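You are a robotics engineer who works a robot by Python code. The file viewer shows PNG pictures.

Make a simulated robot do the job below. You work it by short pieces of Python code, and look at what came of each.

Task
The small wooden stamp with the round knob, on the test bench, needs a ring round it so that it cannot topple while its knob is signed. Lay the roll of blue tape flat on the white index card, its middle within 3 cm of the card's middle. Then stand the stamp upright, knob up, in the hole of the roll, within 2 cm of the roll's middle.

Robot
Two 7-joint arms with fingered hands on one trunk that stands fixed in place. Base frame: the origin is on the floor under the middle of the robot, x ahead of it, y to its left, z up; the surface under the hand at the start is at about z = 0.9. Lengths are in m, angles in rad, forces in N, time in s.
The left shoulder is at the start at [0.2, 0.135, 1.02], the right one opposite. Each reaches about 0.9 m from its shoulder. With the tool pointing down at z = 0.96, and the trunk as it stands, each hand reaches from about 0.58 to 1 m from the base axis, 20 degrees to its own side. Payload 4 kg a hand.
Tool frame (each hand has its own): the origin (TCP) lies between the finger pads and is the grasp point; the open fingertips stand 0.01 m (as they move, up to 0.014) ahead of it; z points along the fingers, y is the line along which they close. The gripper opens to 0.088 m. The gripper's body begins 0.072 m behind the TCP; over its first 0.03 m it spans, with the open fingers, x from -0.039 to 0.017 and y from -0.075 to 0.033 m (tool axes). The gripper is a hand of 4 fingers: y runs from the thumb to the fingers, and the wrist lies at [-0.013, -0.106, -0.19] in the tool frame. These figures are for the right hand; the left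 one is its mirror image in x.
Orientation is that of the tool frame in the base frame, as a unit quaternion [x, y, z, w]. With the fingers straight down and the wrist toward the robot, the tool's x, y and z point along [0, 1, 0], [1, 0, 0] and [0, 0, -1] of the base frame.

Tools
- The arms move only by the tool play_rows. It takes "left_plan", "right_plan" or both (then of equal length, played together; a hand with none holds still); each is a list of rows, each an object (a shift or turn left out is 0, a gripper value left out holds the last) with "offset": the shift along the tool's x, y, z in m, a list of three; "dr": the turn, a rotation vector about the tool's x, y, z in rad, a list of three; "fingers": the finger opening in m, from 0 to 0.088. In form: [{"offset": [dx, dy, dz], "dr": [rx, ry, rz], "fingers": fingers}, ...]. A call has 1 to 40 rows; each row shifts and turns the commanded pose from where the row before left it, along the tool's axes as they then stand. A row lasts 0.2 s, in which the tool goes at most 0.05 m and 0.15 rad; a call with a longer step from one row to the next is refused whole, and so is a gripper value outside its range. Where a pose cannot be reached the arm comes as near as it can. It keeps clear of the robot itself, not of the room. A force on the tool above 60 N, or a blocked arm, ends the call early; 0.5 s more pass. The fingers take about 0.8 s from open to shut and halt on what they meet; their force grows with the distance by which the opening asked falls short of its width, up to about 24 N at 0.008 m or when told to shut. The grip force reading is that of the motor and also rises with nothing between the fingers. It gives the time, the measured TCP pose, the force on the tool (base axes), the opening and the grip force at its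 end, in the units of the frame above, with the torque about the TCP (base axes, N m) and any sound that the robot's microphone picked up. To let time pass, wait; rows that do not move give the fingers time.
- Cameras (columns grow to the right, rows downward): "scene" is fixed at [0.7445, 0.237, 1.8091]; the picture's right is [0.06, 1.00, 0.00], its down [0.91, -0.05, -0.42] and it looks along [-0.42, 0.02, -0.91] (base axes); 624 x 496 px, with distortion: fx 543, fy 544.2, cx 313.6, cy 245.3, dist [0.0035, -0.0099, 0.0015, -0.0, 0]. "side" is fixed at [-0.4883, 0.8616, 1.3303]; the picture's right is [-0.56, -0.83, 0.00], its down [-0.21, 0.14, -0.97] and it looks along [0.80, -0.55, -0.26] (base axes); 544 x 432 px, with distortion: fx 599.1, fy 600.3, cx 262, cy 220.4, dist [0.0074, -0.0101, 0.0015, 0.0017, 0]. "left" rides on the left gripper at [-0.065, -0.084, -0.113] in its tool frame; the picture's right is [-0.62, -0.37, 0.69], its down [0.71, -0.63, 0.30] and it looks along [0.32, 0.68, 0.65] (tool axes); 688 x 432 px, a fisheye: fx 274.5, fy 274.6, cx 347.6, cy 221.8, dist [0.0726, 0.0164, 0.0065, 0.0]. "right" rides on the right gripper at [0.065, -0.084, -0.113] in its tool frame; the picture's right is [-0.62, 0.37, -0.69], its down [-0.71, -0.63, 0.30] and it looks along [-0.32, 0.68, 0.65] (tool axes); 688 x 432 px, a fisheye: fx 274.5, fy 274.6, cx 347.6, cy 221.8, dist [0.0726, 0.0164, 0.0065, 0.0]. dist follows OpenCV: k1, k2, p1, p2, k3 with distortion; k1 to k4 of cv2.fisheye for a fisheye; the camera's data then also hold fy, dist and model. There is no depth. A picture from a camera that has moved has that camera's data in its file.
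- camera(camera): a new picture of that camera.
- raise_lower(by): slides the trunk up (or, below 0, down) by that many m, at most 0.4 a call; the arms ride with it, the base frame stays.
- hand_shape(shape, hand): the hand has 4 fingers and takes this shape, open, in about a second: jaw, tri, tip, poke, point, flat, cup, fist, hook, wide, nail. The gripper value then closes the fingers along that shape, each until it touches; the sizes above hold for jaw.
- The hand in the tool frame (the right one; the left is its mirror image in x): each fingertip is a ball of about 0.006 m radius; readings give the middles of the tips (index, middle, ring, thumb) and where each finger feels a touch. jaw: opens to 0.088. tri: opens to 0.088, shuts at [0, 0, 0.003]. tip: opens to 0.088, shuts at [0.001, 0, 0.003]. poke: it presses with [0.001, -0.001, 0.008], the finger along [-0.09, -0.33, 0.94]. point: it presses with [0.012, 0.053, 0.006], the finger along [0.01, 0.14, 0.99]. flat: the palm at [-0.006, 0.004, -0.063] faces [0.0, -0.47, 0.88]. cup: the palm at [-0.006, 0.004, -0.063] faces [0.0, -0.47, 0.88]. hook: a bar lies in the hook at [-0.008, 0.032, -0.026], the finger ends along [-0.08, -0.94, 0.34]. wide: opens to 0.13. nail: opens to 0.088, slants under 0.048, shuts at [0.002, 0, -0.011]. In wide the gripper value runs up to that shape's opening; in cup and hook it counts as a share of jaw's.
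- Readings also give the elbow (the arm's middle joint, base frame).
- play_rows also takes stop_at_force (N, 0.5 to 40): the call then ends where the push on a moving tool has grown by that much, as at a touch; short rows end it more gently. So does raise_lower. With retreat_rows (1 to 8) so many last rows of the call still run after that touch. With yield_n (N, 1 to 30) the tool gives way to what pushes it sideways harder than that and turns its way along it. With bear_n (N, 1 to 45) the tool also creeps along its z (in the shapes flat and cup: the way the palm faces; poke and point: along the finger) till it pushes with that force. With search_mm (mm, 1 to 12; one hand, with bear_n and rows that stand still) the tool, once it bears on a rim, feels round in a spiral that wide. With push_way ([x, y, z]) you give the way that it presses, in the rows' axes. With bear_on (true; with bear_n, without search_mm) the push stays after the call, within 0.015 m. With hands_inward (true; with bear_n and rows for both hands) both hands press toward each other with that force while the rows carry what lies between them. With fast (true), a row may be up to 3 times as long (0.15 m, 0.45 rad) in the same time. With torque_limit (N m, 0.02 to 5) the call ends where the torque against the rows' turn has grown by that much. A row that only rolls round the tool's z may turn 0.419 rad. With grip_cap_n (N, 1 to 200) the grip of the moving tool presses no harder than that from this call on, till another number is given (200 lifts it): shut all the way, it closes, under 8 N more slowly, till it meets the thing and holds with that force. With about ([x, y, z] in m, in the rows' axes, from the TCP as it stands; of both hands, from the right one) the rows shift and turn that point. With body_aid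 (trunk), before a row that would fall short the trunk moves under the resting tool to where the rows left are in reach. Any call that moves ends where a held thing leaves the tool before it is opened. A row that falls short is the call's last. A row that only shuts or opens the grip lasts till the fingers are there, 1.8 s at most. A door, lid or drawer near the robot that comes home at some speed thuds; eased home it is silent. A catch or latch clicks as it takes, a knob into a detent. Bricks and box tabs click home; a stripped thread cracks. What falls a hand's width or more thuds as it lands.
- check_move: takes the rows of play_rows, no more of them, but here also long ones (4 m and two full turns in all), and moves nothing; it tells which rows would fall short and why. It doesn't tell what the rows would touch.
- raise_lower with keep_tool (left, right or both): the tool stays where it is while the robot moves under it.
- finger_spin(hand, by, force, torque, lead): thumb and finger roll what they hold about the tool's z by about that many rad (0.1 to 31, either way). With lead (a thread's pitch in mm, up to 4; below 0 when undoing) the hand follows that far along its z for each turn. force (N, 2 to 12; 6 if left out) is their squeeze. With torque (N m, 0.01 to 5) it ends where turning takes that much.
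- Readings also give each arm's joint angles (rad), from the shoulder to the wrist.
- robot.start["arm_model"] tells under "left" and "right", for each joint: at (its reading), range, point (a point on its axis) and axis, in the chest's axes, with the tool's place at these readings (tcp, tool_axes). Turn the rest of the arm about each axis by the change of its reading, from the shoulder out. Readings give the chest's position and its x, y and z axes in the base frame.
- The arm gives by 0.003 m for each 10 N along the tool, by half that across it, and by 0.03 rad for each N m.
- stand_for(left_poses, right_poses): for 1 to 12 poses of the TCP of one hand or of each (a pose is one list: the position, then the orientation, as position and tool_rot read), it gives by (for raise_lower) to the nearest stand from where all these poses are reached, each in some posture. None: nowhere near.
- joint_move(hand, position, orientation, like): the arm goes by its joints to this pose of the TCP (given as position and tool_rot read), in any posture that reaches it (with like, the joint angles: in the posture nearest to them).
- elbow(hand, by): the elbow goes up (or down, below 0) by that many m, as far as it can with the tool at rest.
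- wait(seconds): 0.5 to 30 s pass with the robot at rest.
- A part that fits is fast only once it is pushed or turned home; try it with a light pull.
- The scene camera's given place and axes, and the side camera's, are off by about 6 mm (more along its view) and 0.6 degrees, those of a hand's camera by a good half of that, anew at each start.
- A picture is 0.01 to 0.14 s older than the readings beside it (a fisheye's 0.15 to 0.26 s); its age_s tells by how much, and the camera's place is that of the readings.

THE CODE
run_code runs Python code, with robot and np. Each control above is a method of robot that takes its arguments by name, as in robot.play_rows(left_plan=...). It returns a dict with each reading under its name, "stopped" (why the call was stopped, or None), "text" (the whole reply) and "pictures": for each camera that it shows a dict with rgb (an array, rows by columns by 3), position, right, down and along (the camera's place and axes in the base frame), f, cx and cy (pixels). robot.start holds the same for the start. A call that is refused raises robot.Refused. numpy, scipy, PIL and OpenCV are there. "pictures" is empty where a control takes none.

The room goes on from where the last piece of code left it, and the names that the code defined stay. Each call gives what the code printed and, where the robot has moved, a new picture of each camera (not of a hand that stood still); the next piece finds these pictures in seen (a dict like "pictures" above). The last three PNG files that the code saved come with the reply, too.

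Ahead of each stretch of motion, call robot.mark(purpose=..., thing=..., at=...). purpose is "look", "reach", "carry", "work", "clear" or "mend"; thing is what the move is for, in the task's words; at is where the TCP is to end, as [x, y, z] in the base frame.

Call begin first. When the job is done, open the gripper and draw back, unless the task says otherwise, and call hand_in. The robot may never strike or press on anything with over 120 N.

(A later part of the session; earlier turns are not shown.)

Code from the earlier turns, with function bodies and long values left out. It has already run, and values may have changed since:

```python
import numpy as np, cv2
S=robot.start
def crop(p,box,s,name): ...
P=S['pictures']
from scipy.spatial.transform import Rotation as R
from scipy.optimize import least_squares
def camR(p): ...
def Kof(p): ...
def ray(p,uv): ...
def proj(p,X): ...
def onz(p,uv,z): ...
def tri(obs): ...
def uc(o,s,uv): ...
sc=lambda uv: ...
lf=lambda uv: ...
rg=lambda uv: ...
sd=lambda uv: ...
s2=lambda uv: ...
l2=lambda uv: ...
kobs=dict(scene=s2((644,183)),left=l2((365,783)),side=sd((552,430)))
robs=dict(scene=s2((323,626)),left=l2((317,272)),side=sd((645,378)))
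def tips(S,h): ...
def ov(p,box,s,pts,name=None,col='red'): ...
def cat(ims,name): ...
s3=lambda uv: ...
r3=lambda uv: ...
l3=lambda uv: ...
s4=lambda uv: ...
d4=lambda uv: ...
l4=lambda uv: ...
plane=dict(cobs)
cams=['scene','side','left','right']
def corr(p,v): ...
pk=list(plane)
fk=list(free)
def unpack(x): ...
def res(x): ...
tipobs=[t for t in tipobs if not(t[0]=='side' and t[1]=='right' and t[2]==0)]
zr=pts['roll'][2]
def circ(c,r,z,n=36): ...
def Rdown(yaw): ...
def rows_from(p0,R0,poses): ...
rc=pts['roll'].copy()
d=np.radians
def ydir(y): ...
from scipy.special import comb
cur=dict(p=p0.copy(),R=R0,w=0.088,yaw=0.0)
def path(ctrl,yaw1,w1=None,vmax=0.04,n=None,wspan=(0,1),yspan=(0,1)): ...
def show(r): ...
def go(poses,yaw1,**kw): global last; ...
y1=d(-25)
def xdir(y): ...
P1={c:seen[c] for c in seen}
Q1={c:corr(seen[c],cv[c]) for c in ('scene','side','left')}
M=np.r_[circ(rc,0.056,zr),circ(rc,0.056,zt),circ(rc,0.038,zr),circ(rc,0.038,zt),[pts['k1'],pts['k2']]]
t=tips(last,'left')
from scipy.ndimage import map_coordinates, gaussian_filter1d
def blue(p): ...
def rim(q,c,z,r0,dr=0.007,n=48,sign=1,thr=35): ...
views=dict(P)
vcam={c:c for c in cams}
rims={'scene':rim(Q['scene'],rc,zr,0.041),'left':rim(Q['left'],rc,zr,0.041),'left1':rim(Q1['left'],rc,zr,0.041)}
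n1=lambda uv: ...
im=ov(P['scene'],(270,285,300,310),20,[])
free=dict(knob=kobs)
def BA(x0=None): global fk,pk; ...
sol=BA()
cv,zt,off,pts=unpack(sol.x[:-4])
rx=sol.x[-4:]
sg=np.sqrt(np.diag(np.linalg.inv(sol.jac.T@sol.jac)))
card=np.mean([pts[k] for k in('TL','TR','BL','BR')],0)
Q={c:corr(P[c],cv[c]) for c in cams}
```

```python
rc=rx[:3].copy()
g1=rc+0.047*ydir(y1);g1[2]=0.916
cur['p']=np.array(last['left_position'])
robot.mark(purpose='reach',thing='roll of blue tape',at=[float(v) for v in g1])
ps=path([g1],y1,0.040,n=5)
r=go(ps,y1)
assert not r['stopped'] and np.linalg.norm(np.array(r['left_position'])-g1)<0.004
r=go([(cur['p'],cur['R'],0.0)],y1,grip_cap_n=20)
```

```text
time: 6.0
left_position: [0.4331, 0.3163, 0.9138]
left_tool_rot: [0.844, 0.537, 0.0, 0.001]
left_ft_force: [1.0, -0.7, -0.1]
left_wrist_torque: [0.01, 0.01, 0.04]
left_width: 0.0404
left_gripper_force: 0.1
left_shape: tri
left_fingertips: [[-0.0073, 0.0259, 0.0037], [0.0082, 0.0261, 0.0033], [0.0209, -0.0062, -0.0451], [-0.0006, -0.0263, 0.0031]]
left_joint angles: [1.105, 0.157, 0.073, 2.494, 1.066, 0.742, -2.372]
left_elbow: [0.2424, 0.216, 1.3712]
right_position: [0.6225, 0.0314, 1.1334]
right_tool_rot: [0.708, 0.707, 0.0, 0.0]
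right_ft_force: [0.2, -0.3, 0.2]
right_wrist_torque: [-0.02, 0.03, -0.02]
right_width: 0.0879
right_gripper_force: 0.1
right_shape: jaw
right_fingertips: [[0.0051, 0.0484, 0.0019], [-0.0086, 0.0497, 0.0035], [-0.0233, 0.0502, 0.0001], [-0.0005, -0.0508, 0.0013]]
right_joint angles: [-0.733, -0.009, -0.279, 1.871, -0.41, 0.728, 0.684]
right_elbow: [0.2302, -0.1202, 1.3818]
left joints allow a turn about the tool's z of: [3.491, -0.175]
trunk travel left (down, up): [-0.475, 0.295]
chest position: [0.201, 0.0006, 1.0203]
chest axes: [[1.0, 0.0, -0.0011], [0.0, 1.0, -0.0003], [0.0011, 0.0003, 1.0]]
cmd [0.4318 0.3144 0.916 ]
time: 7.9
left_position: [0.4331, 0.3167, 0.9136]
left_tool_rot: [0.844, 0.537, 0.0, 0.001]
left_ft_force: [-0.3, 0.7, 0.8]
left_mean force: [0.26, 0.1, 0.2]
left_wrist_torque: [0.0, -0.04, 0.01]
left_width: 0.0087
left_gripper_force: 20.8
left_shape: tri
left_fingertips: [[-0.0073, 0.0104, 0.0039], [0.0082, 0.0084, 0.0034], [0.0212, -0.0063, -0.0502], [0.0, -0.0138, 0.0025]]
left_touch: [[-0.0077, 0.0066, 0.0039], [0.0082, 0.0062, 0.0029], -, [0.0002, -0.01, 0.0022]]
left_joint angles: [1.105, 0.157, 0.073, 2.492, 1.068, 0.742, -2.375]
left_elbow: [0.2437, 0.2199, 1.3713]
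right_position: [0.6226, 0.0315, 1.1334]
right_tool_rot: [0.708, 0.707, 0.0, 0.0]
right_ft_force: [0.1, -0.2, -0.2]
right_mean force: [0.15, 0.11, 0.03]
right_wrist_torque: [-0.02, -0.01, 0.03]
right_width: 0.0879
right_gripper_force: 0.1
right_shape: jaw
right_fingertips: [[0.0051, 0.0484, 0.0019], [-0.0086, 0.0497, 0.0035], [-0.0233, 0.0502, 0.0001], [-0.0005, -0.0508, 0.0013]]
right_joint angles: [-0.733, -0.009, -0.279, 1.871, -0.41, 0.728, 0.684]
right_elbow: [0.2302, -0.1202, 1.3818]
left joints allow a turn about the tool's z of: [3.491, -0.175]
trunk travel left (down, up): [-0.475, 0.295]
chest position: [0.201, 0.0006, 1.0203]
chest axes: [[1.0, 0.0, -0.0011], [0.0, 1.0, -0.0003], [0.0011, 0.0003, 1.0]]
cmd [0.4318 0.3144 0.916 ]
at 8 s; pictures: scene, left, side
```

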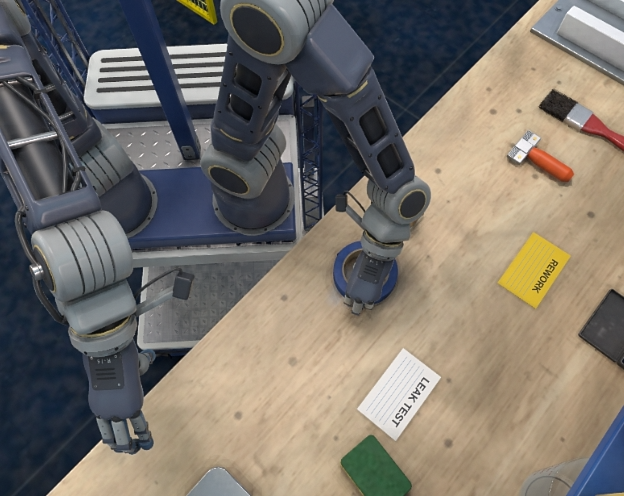

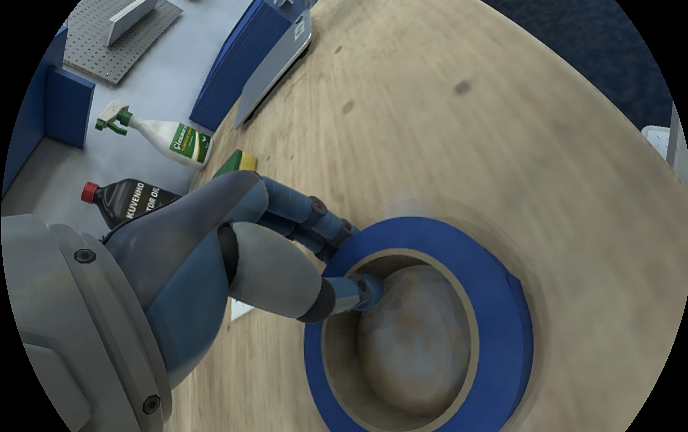

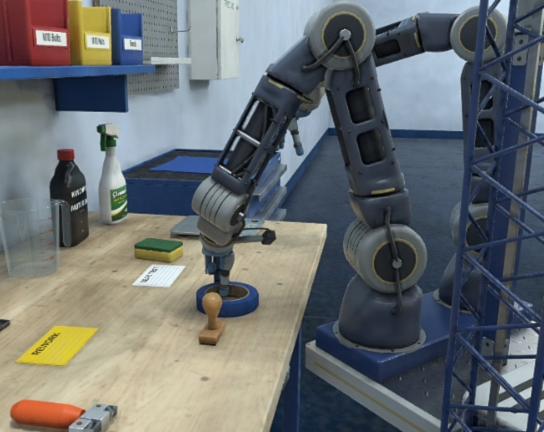

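```python
cur['p']=np.array([0.4333,0.3165,0.9137])
qh=corr(seen['left'],cv['left'])
u=rim(qh,rc,rc[2],0.0413);X=onz(qh,u,rc[2])
f=least_squares(lambda x:np.linalg.norm(X[:,:2]-x[:2],axis=1)-x[2],[*rc[:2],0.041],loss='soft_l1',f_scale=0.0003);print(len(u),f.x.round(4))
Rm=R.from_quat(last['left_tool_rot']);pm=np.array(last['left_position'])
roll_t=Rm.inv().apply(np.r_[f.x[:2],rc[2]]-pm);print('roll in tool',roll_t)
u_grip=u.copy();zg=pm[2]
y2=d(3)
g2=card-Rdown(y2).apply(roll_t);g2[2]=zg
print(g2)
ps=path([[*cur['p'][:2],0.975],[*g2[:2],0.985],[*g2[:2],zg+0.016]],y2,vmax=0.032,yspan=(0.15,0.9))
print(len(ps),np.array([q[0] for q in ps]).round(3))
ck=robot.check_move(left_plan=rows_from(cur['p'],cur['R'],ps))['text'];print(ck)
assert 'every row' in ck and np.linalg.norm(roll_t[:2]-[0,-0.047])<0.008
robot.mark(purpose='carry',thing='roll of blue tape',at=[float(v) for v in g2])
r=go(ps,y2)
```

```text
31 [0.389  0.3323 0.0405]
roll in tool [-0.00454791 -0.04649354 -0.01305323]
[0.64376349 0.37718989 0.9136    ]
12 [[0.434 0.317 0.919]
 [0.44  0.318 0.931]
 [0.455 0.323 0.944]
 [0.478 0.329 0.954]
 [0.506 0.337 0.961]
 [0.536 0.346 0.965]
 [0.566 0.355 0.966]
 [0.594 0.363 0.963]
 [0.619 0.37  0.956]
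 [0.636 0.375 0.946]
 [0.643 0.377 0.935]
 [0.644 0.377 0.93 ]]
every row is in reach
left fingertips at the last pose, as now bent (base frame): [[0.653, 0.371, 0.928], [0.652, 0.386, 0.929], [0.636, 0.398, 0.981], [0.63, 0.377, 0.929]]
time: 10.8
left_position: [0.6426, 0.3779, 0.9305]
left_tool_rot: [0.687, 0.726, 0.001, -0.002]
left_ft_force: [0.5, 0.2, -1.7]
left_wrist_torque: [-0.04, -0.04, -0.01]
left_width: 0.007
left_gripper_force: 19.8
left_shape: tri
left_fingertips: [[-0.0094, 0.0093, 0.0022], [0.0061, 0.0085, 0.0029], [0.0206, -0.0041, -0.0557], [-0.0018, -0.0141, 0.003]]
left_touch: [[-0.0093, 0.0061, 0.0041], [0.0058, 0.0053, 0.0024], -, [-0.0018, -0.0113, 0.0028]]
left_joint angles: [0.82, 0.415, 0.222, 2.007, 0.983, 0.302, -1.48]
left_elbow: [0.3297, 0.2606, 1.3352]
right_position: [0.6224, 0.0315, 1.1335]
right_tool_rot: [0.708, 0.707, 0.0, 0.0]
right_ft_force: [-0.7, 0.3, 1.3]
right_wrist_torque: [-0.01, -0.01, 0.03]
right_width: 0.0879
right_gripper_force: 0.0
right_shape: jaw
right_fingertips: [[0.0051, 0.0484, 0.0019], [-0.0086, 0.0497, 0.0035], [-0.0233, 0.0502, 0.0001], [-0.0005, -0.0508, 0.0013]]
right_joint angles: [-0.733, -0.01, -0.279, 1.871, -0.412, 0.73, 0.684]
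right_elbow: [0.2305, -0.123, 1.3814]
left joints allow a turn about the tool's z of: [3.142, -0.873]
trunk travel left (down, up): [-0.475, 0.295]
chest position: [0.2012, 0.0006, 1.0198]
chest axes: [[1.0, 0.0, -0.0013], [0.0, 1.0, -0.0003], [0.0013, 0.0003, 1.0]]
cmd [0.6438 0.3772 0.9296]
at 11 s; pictures: scene, left, side
```

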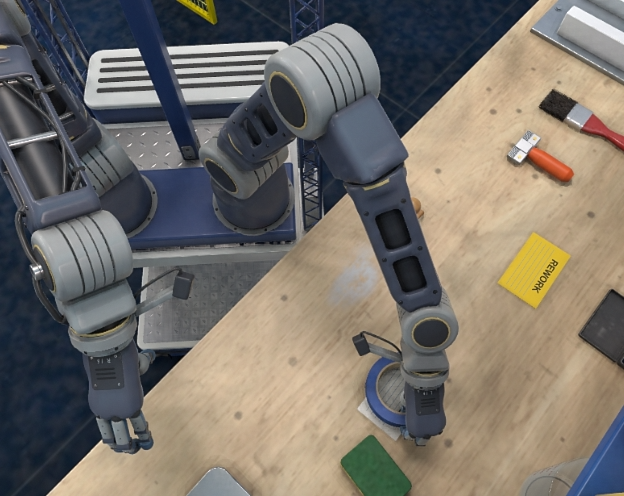

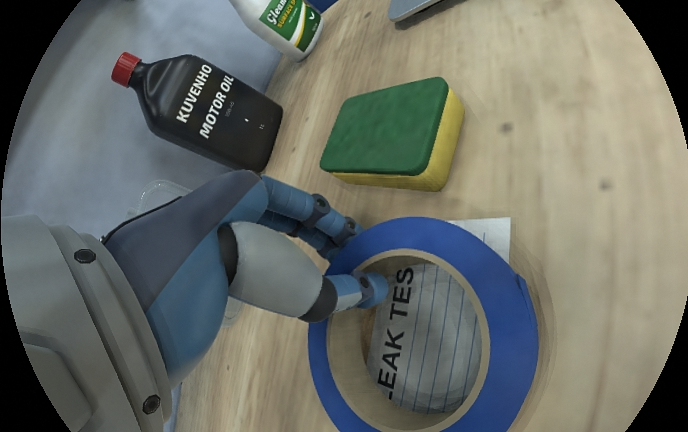

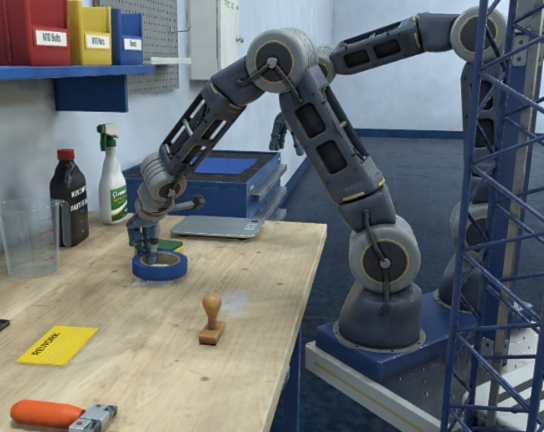

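```python
pc=robot.camera(camera='left');qh=corr(pc['pictures']['left'],cv['left']);print(pc.get('left_position'))
def fit3(q,c0,r=0.04126,fixr=True):
    u=rim(q,c0,c0[2],r,dr=0.008)
    def rs(x):
        n=np.array([x[3],x[4],1.]);n/=np.linalg.norm(n);dd=ray(q,u)
        t=((x[:3]-q['position'])@n)/(dd@n);X=q['position']+dd*t[:,None]
        return np.linalg.norm(X-x[:3],axis=1)-r
    f=least_squares(rs,[*c0,0,0],loss='soft_l1',f_scale=0.0003,x_scale=[.01,.01,.01,.1,.1]);return f.x,len(u),np.abs(f.fun).max()
c0=np.array(last['left_position'])+R.from_quat(last['left_tool_rot']).apply(roll_t)
print(c0,fit3(qh,c0),card)
CC=[pts[k] for k in('TL','TR','BL','BR','k3','k4')]
ov(qh,(290,100,630,432),3,np.r_[CC,circ(c0,0.0413,c0[2])],'a.png')
cat([ov(corr(seen['side'],cv['side']),(120,225,210,300),8,np.r_[CC[:4],circ(c0,0.056,c0[2])]),ov(corr(seen['scene'],cv['scene']),(345,345,455,455),6,np.r_[CC[:4],circ(c0,0.056,c0[2])])],'b.png')
```

```text
None
[0.59644813 0.37073948 0.94359393] (array([ 0.59612314,  0.37143657,  0.93790451, -0.06178415, -0.01742489]), 31, np.float64(0.00012233010656768906)) [0.59757169 0.37021493 0.90295048]
at 11 s; pictures: a.png, b.png
```

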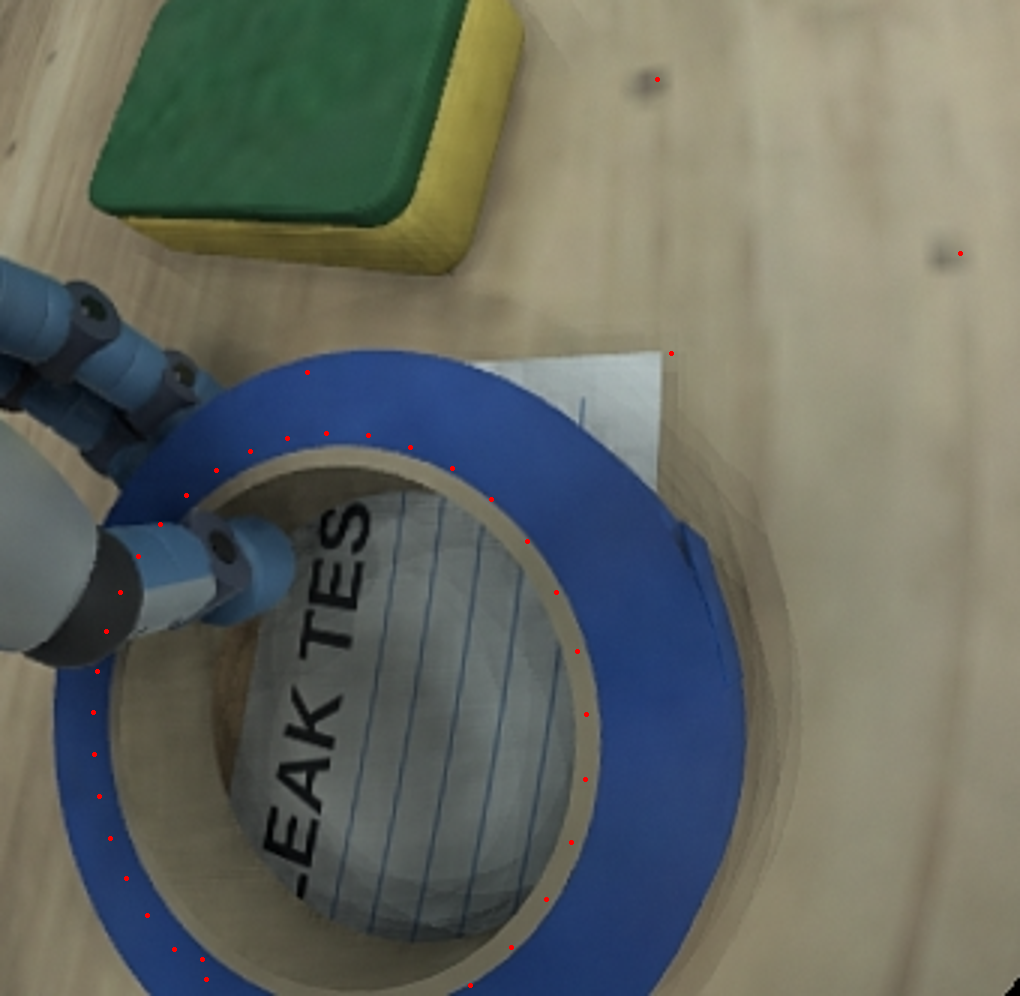

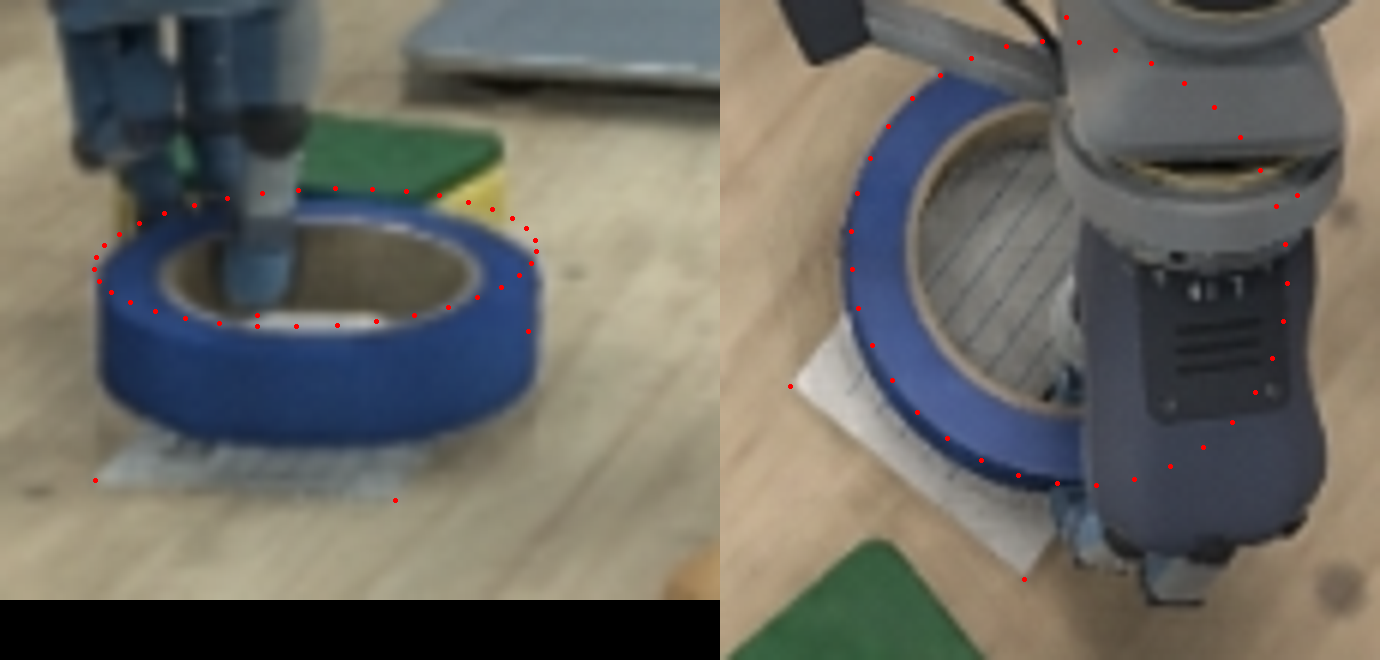

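```python
tg=cur['p']+[0.001,-0.0005,0];tg[2]=0.9125
robot.mark(purpose='carry',thing='roll of blue tape',at=[float(v) for v in tg])
ps=[(cur['p']+(tg-cur['p'])*k/4,cur['R']) for k in range(1,5)]
r=go(ps,y2,stop_at_force=5)
qh=corr(seen['left'],cv['left'])
```

```text
time: 12.3
left_position: [0.6429, 0.3776, 0.9174]
left_tool_rot: [0.687, 0.726, 0.001, -0.002]
left_ft_force: [0.5, 0.2, 1.6]
left_wrist_torque: [-0.03, 0.01, 0.02]
left_width: 0.007
left_gripper_force: 19.8
left_shape: tri
left_fingertips: [[-0.009, 0.0087, 0.0037], [0.0072, 0.0083, 0.0034], [0.0206, -0.0041, -0.0557], [-0.0018, -0.0141, 0.003]]
left_touch: [[-0.0092, 0.0063, 0.0047], [0.0075, 0.0057, 0.0025], -, [-0.0016, -0.0092, 0.0024]]
left_joint angles: [0.852, 0.445, 0.264, 2.016, 1.023, 0.267, -1.532]
left_elbow: [0.3327, 0.2708, 1.327]
right_position: [0.6225, 0.0315, 1.1333]
right_tool_rot: [0.708, 0.707, 0.0, 0.0]
right_ft_force: [1.2, -0.9, -0.7]
right_wrist_torque: [0.01, 0.03, -0.02]
right_width: 0.0879
right_gripper_force: 0.1
right_shape: jaw
right_fingertips: [[0.0051, 0.0484, 0.0019], [-0.0086, 0.0497, 0.0035], [-0.0233, 0.0502, 0.0001], [-0.0005, -0.0508, 0.0013]]
right_joint angles: [-0.733, -0.01, -0.279, 1.871, -0.412, 0.73, 0.684]
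right_elbow: [0.231, -0.1215, 1.3806]
left joints allow a turn about the tool's z of: [3.142, -0.524]
trunk travel left (down, up): [-0.475, 0.295]
chest position: [0.2012, 0.0006, 1.0198]
chest axes: [[1.0, 0.0, -0.0013], [0.0, 1.0, -0.0003], [0.0013, 0.0003, 1.0]]
stopped in row 4 (left hand): the force on the tool changed by as much as was asked; the commanded pose now lies on the row's line, as far along as the tool got
cmd [0.6429 0.3776 0.9174]
at 12 s; pictures: scene, left, side
```

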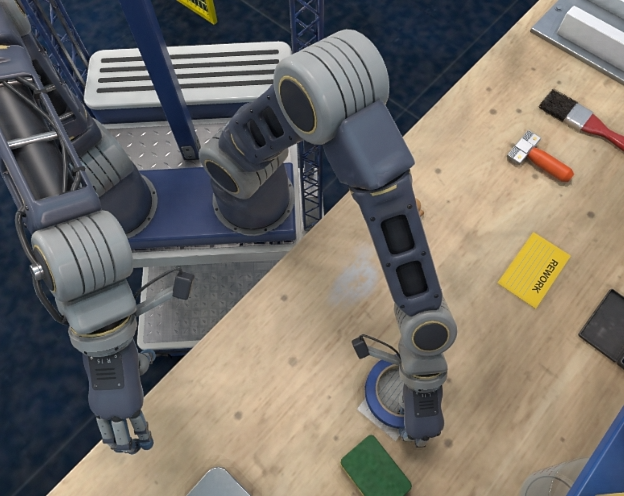

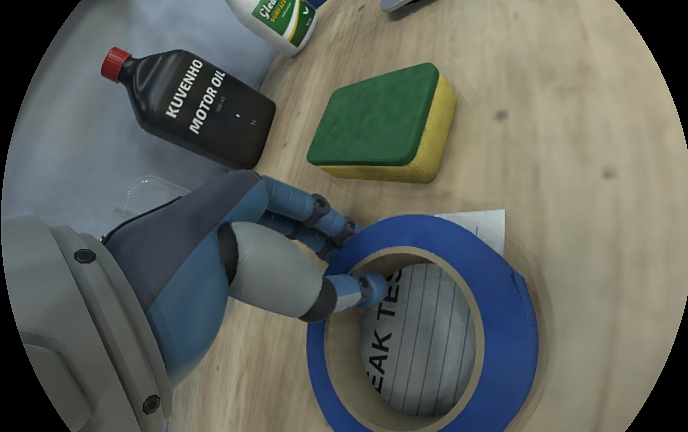

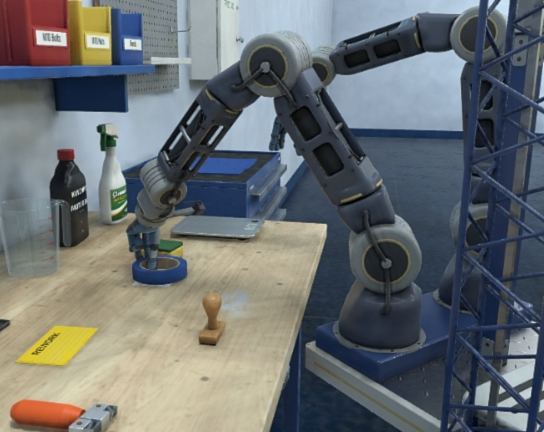

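```python
print(fit3(qh,np.array([0.5965,0.371,0.927])))
y3=d(-45)
stamp=pts['knob'].copy()
save=dict(cur)
up=[(cur['p']+[0,0,0.006],cur['R'],None),(cur['p']+[0,0,0.02],cur['R'],None)]
def path2(ctrl,yaw1,w1=None,step=0.04,v0=0.015,v1=0.006,acc=0.009,wspan=(0,1),yspan=(0,1),start=None):
    """Bezier with a trapezoid speed profile (m per row)."""
    st=cur['p'] if start is None else start
    Cp=np.array([st]+[np.array(c,float) for c in ctrl]);k=len(Cp)-1
    t=np.linspace(0,1,600);B=sum(comb(k,i)*((1-t)**(k-i)*t**i)[:,None]*Cp[i] for i in range(k+1))
    s=np.r_[0,np.cumsum(np.linalg.norm(np.diff(B,axis=0),axis=1))];L=s[-1]
    for n in range(2,40):
        v=np.array([min(step,v0+acc*i,v1+acc*(n-1-i)) for i in range(n)])
        if v.sum()>=L:break
    ss=np.cumsum(v)/v.sum()*L;out=[]
    for i,si in enumerate(ss):
        u=(i+1)/n;p=np.array([np.interp(si,s,B[:,j]) for j in range(3)])
        uy=np.clip((u-yspan[0])/(yspan[1]-yspan[0]),0,1);ey=uy*uy*(3-2*uy)
        w=None if w1 is None else cur['w']+(w1-cur['w'])*np.clip((u-wspan[0])/(wspan[1]-wspan[0]),0,1)
        out.append((p,Rdown(cur['yaw']+(yaw1-cur['yaw'])*ey),w))
    return out
cur['w']=0.036
ps3=up+path2([[*cur['p'][:2],1.03],[*stamp[:2],1.10],[*stamp[:2],1.0]],y3,0.054,v0=0.022,start=up[-1][0],wspan=(0.2,0.7),yspan=(0.05,0.9))
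print(np.array([q[0] for q in ps3]).round(3));print(max(np.linalg.norm(r['dr']) for r in rows_from(cur['p'],cur['R'],ps3)))
print(robot.check_move(left_plan=rows_from(cur['p'],cur['R'],ps3+[(stamp,Rdown(y3))]))['text'])
```

```text
(array([0.5955236 , 0.37073394, 0.93740707, 0.01498636, 0.06387034]), 23, np.float64(0.00663811698434786))
[[0.643 0.378 0.923]
 [0.643 0.378 0.937]
 [0.638 0.378 0.957]
 [0.619 0.381 0.979]
 [0.589 0.384 1.   ]
 [0.556 0.389 1.015]
 [0.521 0.393 1.028]
 [0.485 0.397 1.037]
 [0.449 0.402 1.044]
 [0.412 0.407 1.048]
 [0.376 0.411 1.049]
 [0.339 0.416 1.044]
 [0.311 0.419 1.034]
 [0.295 0.421 1.019]
 [0.29  0.422 1.006]
 [0.29  0.422 1.   ]]
0.10528406987941953
every row is in reach
left fingertips at the last pose, as now bent (base frame): [[0.29, 0.41, 0.959], [0.302, 0.421, 0.96], [0.302, 0.441, 1.018], [0.279, 0.431, 0.959]]
at 12 s; pictures: scene, side
```

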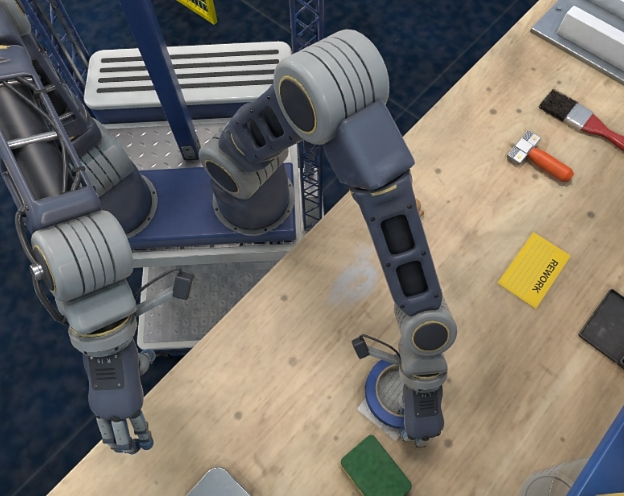

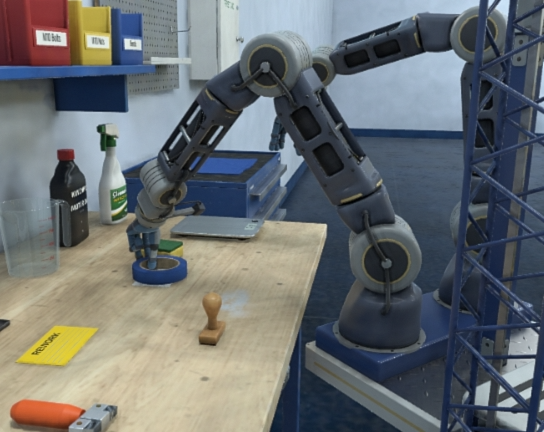

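```python
qh=corr(robot.camera(camera='left')['pictures']['left'],cv['left'])
def fit3(q,c0,r=0.04126,dr=0.006):
    u=rim(q,c0,c0[2],r,dr=dr,n=72);x=np.r_[c0,0,0]
    for it in range(3):
        def rs(x):
            n=np.array([x[3],x[4],1.]);n/=np.linalg.norm(n);dd=ray(q,u)
            t=((x[:3]-q['position'])@n)/(dd@n);X=q['position']+dd*t[:,None]
            return np.linalg.norm(X-x[:3],axis=1)-r
        if it==0: u=u[np.abs(rs(x))<0.004]
        f=least_squares(rs,x,loss='cauchy',f_scale=0.0003,x_scale=[.01,.01,.01,.1,.1]);x=f.x
        m=np.abs(f.fun).max();u=u[np.abs(f.fun)<0.0006]
    return x.round(4),len(u),m
print(fit3(qh,np.array([0.5965,0.371,0.927])))
c0=np.array([0.5965,0.371,0.9266])
ov(qh,(290,180,630,432),3,np.r_[circ(c0,0.0413,c0[2])],'a.png')
ov(corr(seen['side'],cv['side']),(120,235,210,300),10,np.r_[CC[:4],circ(c0,0.056,c0[2]),circ(c0,0.056,zt)],'b.png')
```

```text
(array([0.5973, 0.3719, 0.9273, 0.0026, 0.0042]), 47, np.float64(0.0003679694579008033))
at 12 s; pictures: a.png, b.png
```

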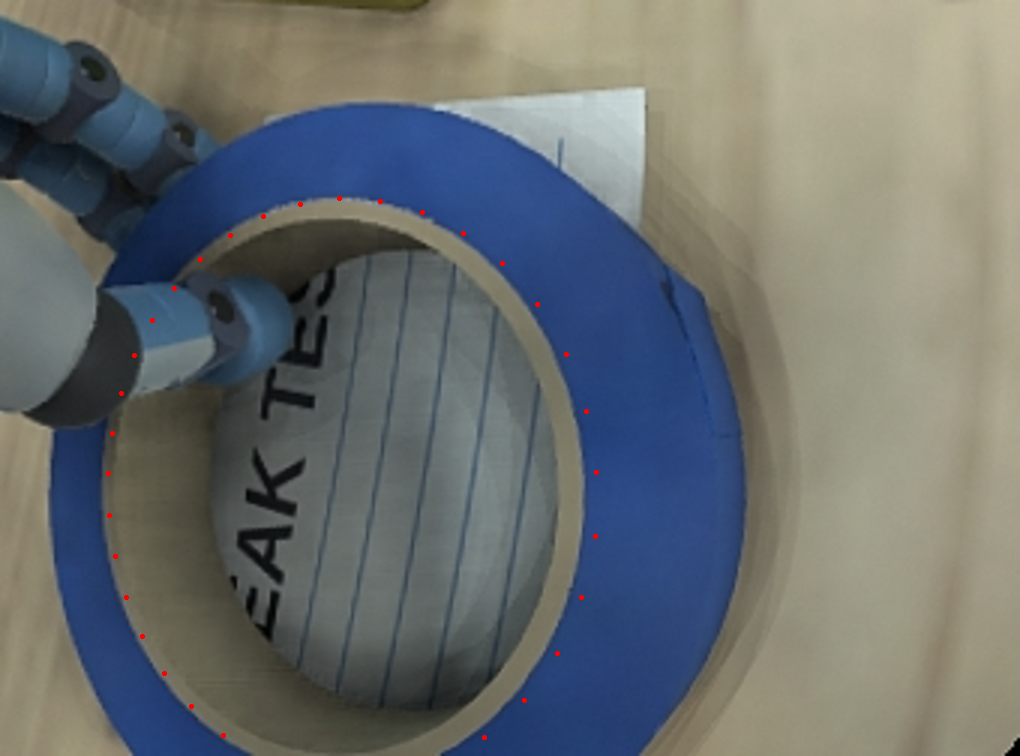

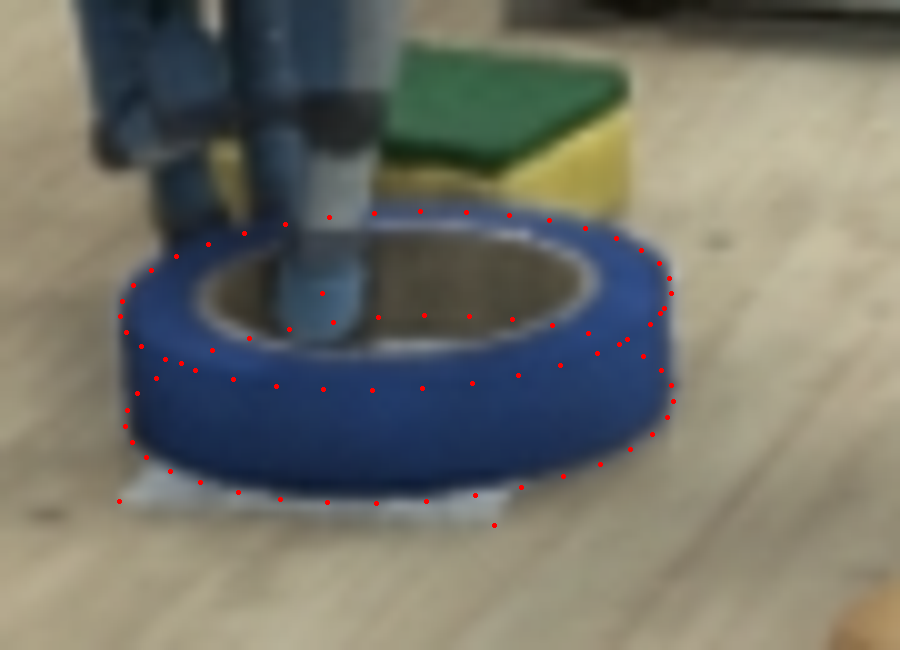

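```python
pz=cur['p'].copy()
robot.mark(purpose='clear',thing='roll of blue tape',at=[float(v) for v in pz+[0,0,0.03]])
r=go([(pz,cur['R'],0.036),(pz+[0,0,0.007],cur['R'],None),(pz+[0,0,0.019],cur['R'],None),(pz+[0,0,0.03],cur['R'],None)],y2)
assert not r['stopped']
robot.mark(purpose='reach',thing='wooden stamp',at=[float(v) for v in stamp])
ps3=path2([[*cur['p'][:2],1.02],[*stamp[:2],1.09],[*stamp[:2],1.0]],y3,0.054,v0=0.014,wspan=(0.2,0.7),yspan=(0.05,0.9))
r=go(ps3,y3)
```

```text
time: 14.3
left_position: [0.643, 0.3778, 0.9476]
left_tool_rot: [0.687, 0.726, 0.001, -0.002]
left_ft_force: [0.0, -0.2, -0.2]
left_wrist_torque: [0.0, 0.02, 0.05]
left_width: 0.0374
left_gripper_force: 0.0
left_shape: tri
left_fingertips: [[-0.0079, 0.0234, 0.0029], [0.0081, 0.0238, 0.0026], [0.0195, -0.006, -0.0472], [0.0, -0.0252, 0.001]]
left_joint angles: [0.773, 0.382, 0.166, 1.986, 0.911, 0.349, -1.388]
left_elbow: [0.3242, 0.2465, 1.3389]
right_position: [0.6224, 0.0315, 1.1335]
right_tool_rot: [0.708, 0.707, 0.0, 0.0]
right_ft_force: [0.2, 0.7, 1.0]
right_wrist_torque: [0.01, 0.04, 0.01]
right_width: 0.0879
right_gripper_force: 0.0
right_shape: jaw
right_fingertips: [[0.0051, 0.0484, 0.0019], [-0.0086, 0.0497, 0.0035], [-0.0233, 0.0502, 0.0001], [-0.0005, -0.0508, 0.0013]]
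right_joint angles: [-0.733, -0.01, -0.279, 1.871, -0.412, 0.73, 0.684]
right_elbow: [0.231, -0.1215, 1.3806]
left joints allow a turn about the tool's z of: [3.142, -0.873]
trunk travel left (down, up): [-0.475, 0.295]
chest position: [0.2012, 0.0006, 1.0198]
chest axes: [[1.0, 0.0, -0.0013], [0.0, 1.0, -0.0003], [0.0013, 0.0003, 1.0]]
cmd [0.6429 0.3776 0.9474]
time: 17.4
left_position: [0.2906, 0.4231, 1.0001]
left_tool_rot: [0.924, 0.383, 0.001, 0.004]
left_ft_force: [0.9, -0.1, 0.3]
left_wrist_torque: [0.0, -0.04, 0.0]
left_width: 0.0518
left_gripper_force: 0.1
left_shape: tri
left_fingertips: [[-0.0067, 0.033, 0.0031], [0.0078, 0.0333, 0.0031], [0.0195, -0.006, -0.0472], [-0.0004, -0.0325, 0.0025]]
left_joint angles: [1.346, 0.192, -0.185, 2.079, 0.506, 1.386, -2.546]
left_elbow: [0.2166, 0.2371, 1.3649]
right_position: [0.6224, 0.0316, 1.1334]
right_tool_rot: [0.708, 0.707, 0.0, 0.0]
right_ft_force: [0.4, 0.3, -0.9]
right_wrist_torque: [-0.03, 0.0, -0.01]
right_width: 0.0879
right_gripper_force: 0.0
right_shape: jaw
right_fingertips: [[0.0051, 0.0484, 0.0019], [-0.0086, 0.0497, 0.0035], [-0.0233, 0.0502, 0.0001], [-0.0005, -0.0508, 0.0013]]
right_joint angles: [-0.733, -0.009, -0.279, 1.871, -0.41, 0.728, 0.684]
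right_elbow: [0.231, -0.1215, 1.3806]
left joints allow a turn about the tool's z of: [2.269, -1.745]
trunk travel left (down, up): [-0.475, 0.295]
chest position: [0.2009, 0.0007, 1.0199]
chest axes: [[1.0, 0.0, -0.001], [0.0, 1.0, -0.0004], [0.001, 0.0004, 1.0]]
cmd [0.2898 0.422  1.    ]
at 17 s; pictures: scene, left, side
```

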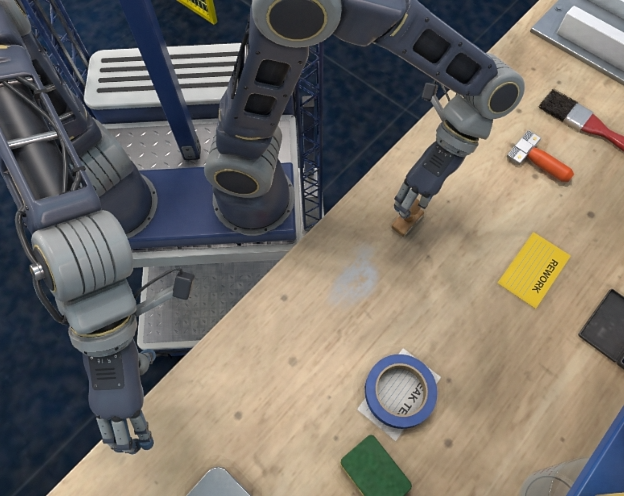

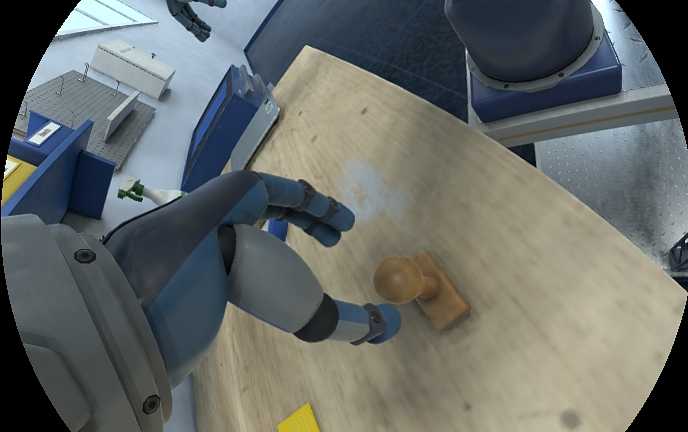

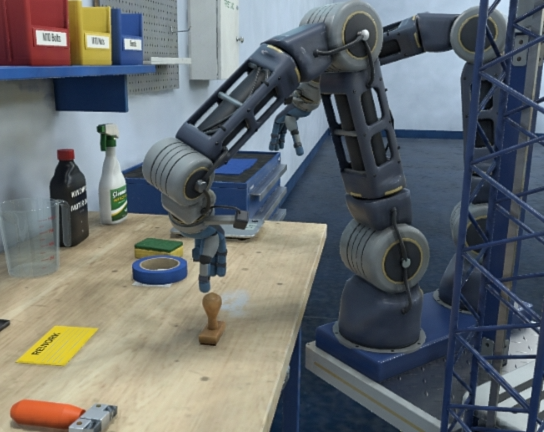

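```python
ph=robot.camera(camera='left')['pictures']['left'];qh=corr(ph,cv['left']);print(ph['position'],seen['left']['position'])
qs=corr(seen['scene'],cv['scene']);qd=corr(seen['side'],cv['side'])
def sph(q,c,r,n=24):
    a=c-q['position'];a/=np.linalg.norm(a);e1=np.cross(a,[0,0,1.]);e1/=np.linalg.norm(e1);e2=np.cross(a,e1)
    t=np.linspace(0,2*np.pi,n,endpoint=False);return c+r*(np.outer(np.cos(t),e1)+np.outer(np.sin(t),e2))
ax=ydir(d(-45));ay=ydir(d(45))
def base(c,z,ax=ax,ay=ay):return np.array([[*(c[:2]+i*0.030*ax[:2]+j*0.0142*ay[:2]),z] for i in(-1,1) for j in(-1,1)])
ov(qh,(350,230,490,350),8,np.r_[sph(qh,stamp,0.0148),[stamp],base(stamp,0.9175),base(stamp,zt+0.002)],'a.png')
ov(qd,(180,255,250,355),9,np.r_[sph(qd,stamp,0.0148),tips(last,'left')],'b.png')
u=rim(qs,np.array([0.597,0.371]),rc[2],0.0413);X=onz(qs,u,rc[2])
f=least_squares(lambda x:np.linalg.norm(X[:,:2]-x[:2],axis=1)-x[2],[0.597,0.371,0.041],loss='soft_l1',f_scale=0.0003);print(len(u),f.x.round(4));roll2=f.x[:2].copy()
ov(qs,(345,335,455,450),8,np.r_[CC[:4],circ(roll2,0.0413,rc[2])],'c.png')
```

```text
[0.1855 0.4366 1.1109] [0.1855 0.4366 1.1109]
48 [0.5961 0.3705 0.0417]
at 17 s; pictures: a.png, b.png, c.png
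```

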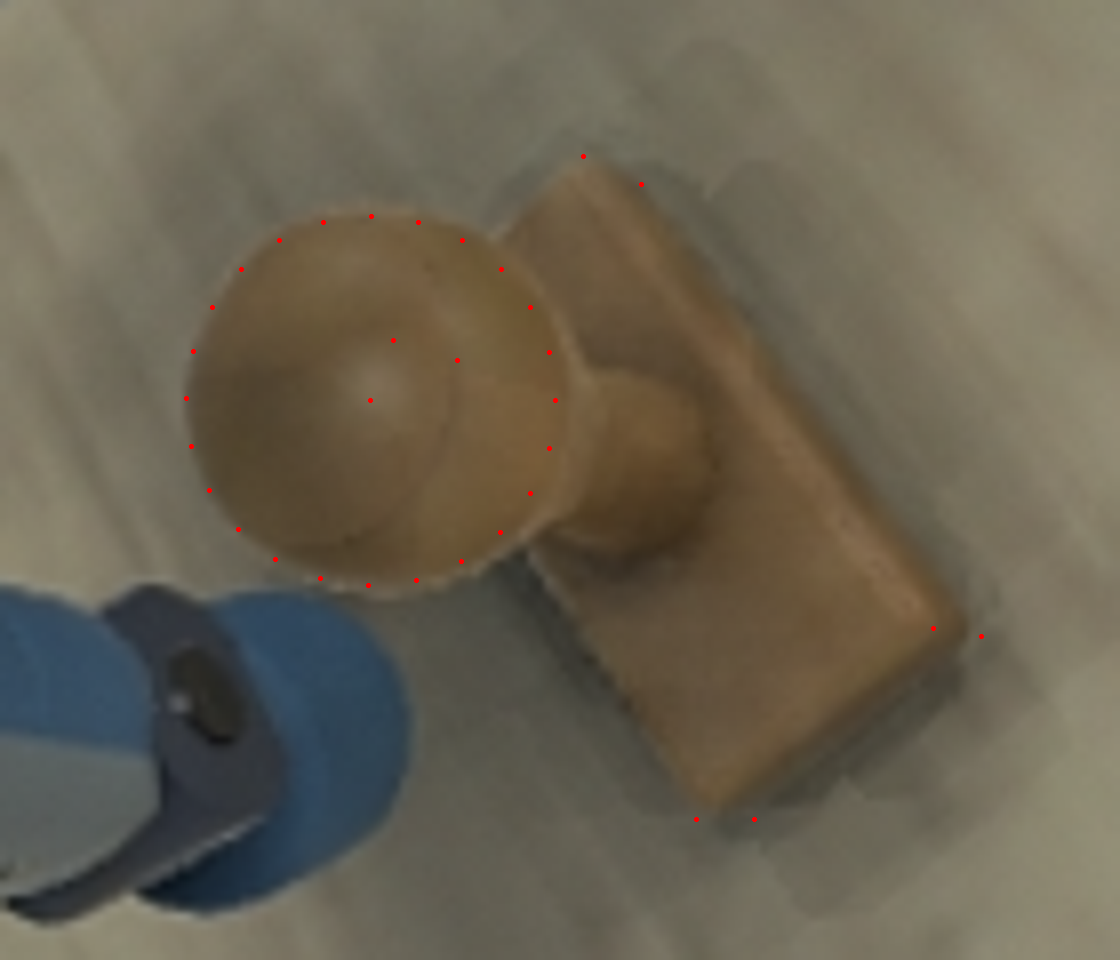

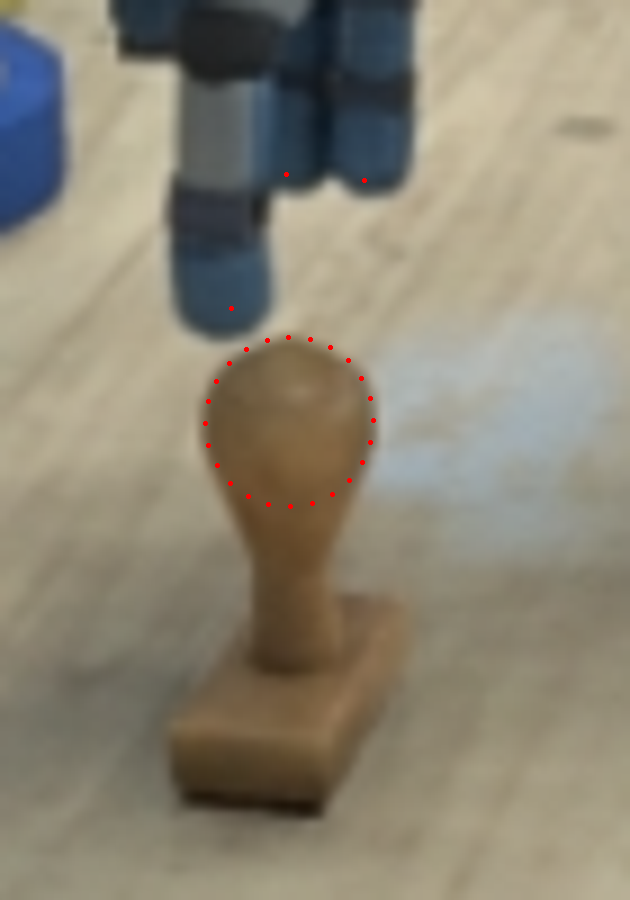

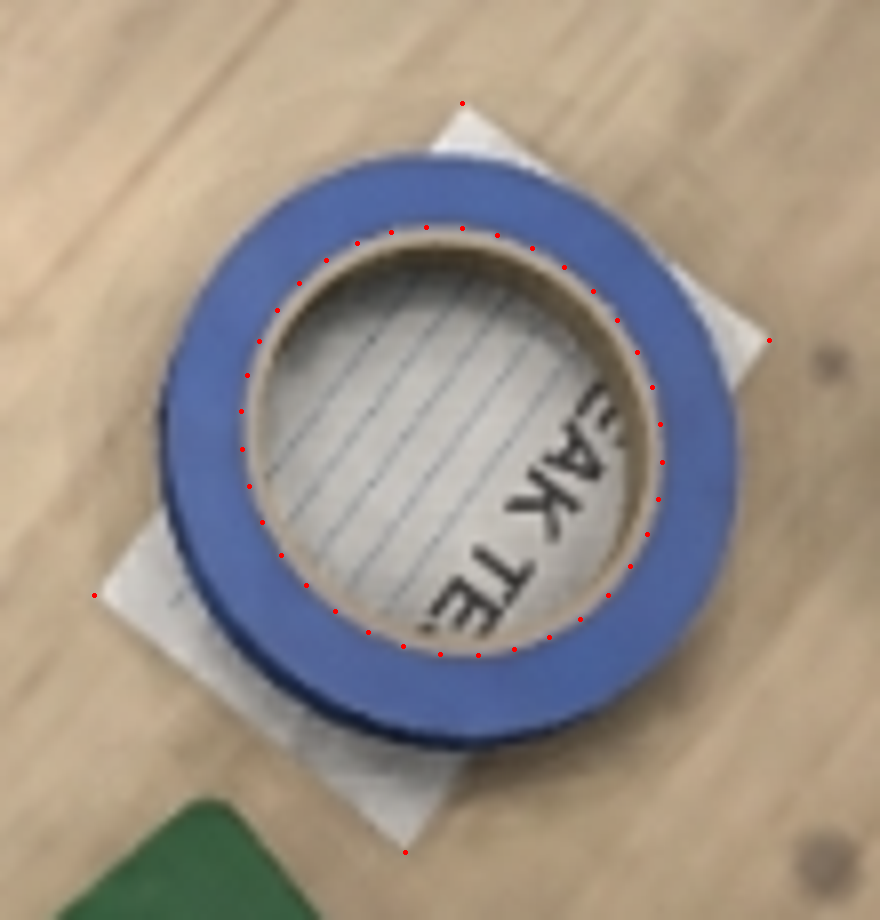

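```python
g3=np.array([0.2893,0.4215,0.9655])
robot.mark(purpose='reach',thing='wooden stamp',at=[float(v) for v in g3])
ps=path([g3],y3,0.046,n=4)
r=go(ps,y3)
assert not r['stopped'] and np.linalg.norm(np.array(r['left_position'])-g3)<0.003
r=go([(cur['p'],cur['R'],0.0)],y3,grip_cap_n=10)
```

```text
time: 18.6
left_position: [0.2904, 0.4231, 0.9635]
left_tool_rot: [0.923, 0.384, 0.001, 0.005]
left_ft_force: [-0.5, -1.0, -0.1]
left_wrist_torque: [0.02, -0.01, 0.0]
left_width: 0.0457
left_gripper_force: 0.1
left_shape: tri
left_fingertips: [[-0.007, 0.0277, 0.0029], [0.0078, 0.0294, 0.0027], [0.0195, -0.006, -0.0472], [0.0, -0.0294, 0.0021]]
left_joint angles: [1.351, 0.257, -0.185, 2.126, 0.529, 1.295, -2.611]
left_elbow: [0.2194, 0.2622, 1.3616]
right_position: [0.6224, 0.0316, 1.1334]
right_tool_rot: [0.708, 0.707, 0.0, 0.0]
right_ft_force: [-1.0, -0.2, 0.1]
right_wrist_torque: [-0.03, -0.01, -0.04]
right_width: 0.0879
right_gripper_force: 0.0
right_shape: jaw
right_fingertips: [[0.0051, 0.0484, 0.0019], [-0.0086, 0.0497, 0.0035], [-0.0233, 0.0502, 0.0001], [-0.0005, -0.0508, 0.0013]]
right_joint angles: [-0.733, -0.009, -0.279, 1.871, -0.41, 0.728, 0.684]
right_elbow: [0.231, -0.1215, 1.3806]
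left joints allow a turn about the tool's z of: [2.269, -1.396]
trunk travel left (down, up): [-0.475, 0.295]
chest position: [0.2009, 0.0007, 1.0199]
chest axes: [[1.0, 0.0, -0.001], [0.0, 1.0, -0.0004], [0.001, 0.0004, 1.0]]
cmd [0.2893 0.4215 0.9655]
time: 20.3
left_position: [0.2905, 0.4231, 0.964]
left_tool_rot: [0.923, 0.384, 0.001, 0.005]
left_ft_force: [-0.1, 0.9, 1.5]
left_mean force: [-0.22, -0.09, 0.31]
left_wrist_torque: [-0.02, 0.05, 0.02]
left_width: 0.0251
left_gripper_force: 10.2
left_shape: tri
left_fingertips: [[-0.0066, 0.0178, 0.003], [0.008, 0.0157, 0.0036], [0.0208, -0.0052, -0.0499], [0.0005, -0.0191, 0.0024]]
left_touch: [[-0.0071, 0.0135, 0.0035], [0.0057, 0.013, 0.0041], -, [-0.0008, -0.0157, 0.0039]]
left_joint angles: [1.349, 0.257, -0.185, 2.126, 0.529, 1.295, -2.611]
left_elbow: [0.2194, 0.2622, 1.3616]
right_position: [0.6224, 0.0316, 1.1334]
right_tool_rot: [0.708, 0.707, 0.0, 0.0]
right_ft_force: [0.4, -0.9, -0.8]
right_mean force: [0.01, 0.06, 0.01]
right_wrist_torque: [-0.02, -0.01, 0.02]
right_width: 0.0879
right_gripper_force: 0.0
right_shape: jaw
right_fingertips: [[0.0051, 0.0484, 0.0019], [-0.0086, 0.0497, 0.0035], [-0.0233, 0.0502, 0.0001], [-0.0005, -0.0508, 0.0013]]
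right_joint angles: [-0.733, -0.009, -0.279, 1.871, -0.41, 0.728, 0.684]
right_elbow: [0.231, -0.1215, 1.3806]
left joints allow a turn about the tool's z of: [2.269, -1.396]
trunk travel left (down, up): [-0.475, 0.295]
chest position: [0.2009, 0.0007, 1.0199]
chest axes: [[1.0, 0.0, -0.001], [0.0, 1.0, -0.0004], [0.001, 0.0004, 1.0]]
cmd [0.2893 0.4215 0.9655]
at 20 s; pictures: scene, left, side
```

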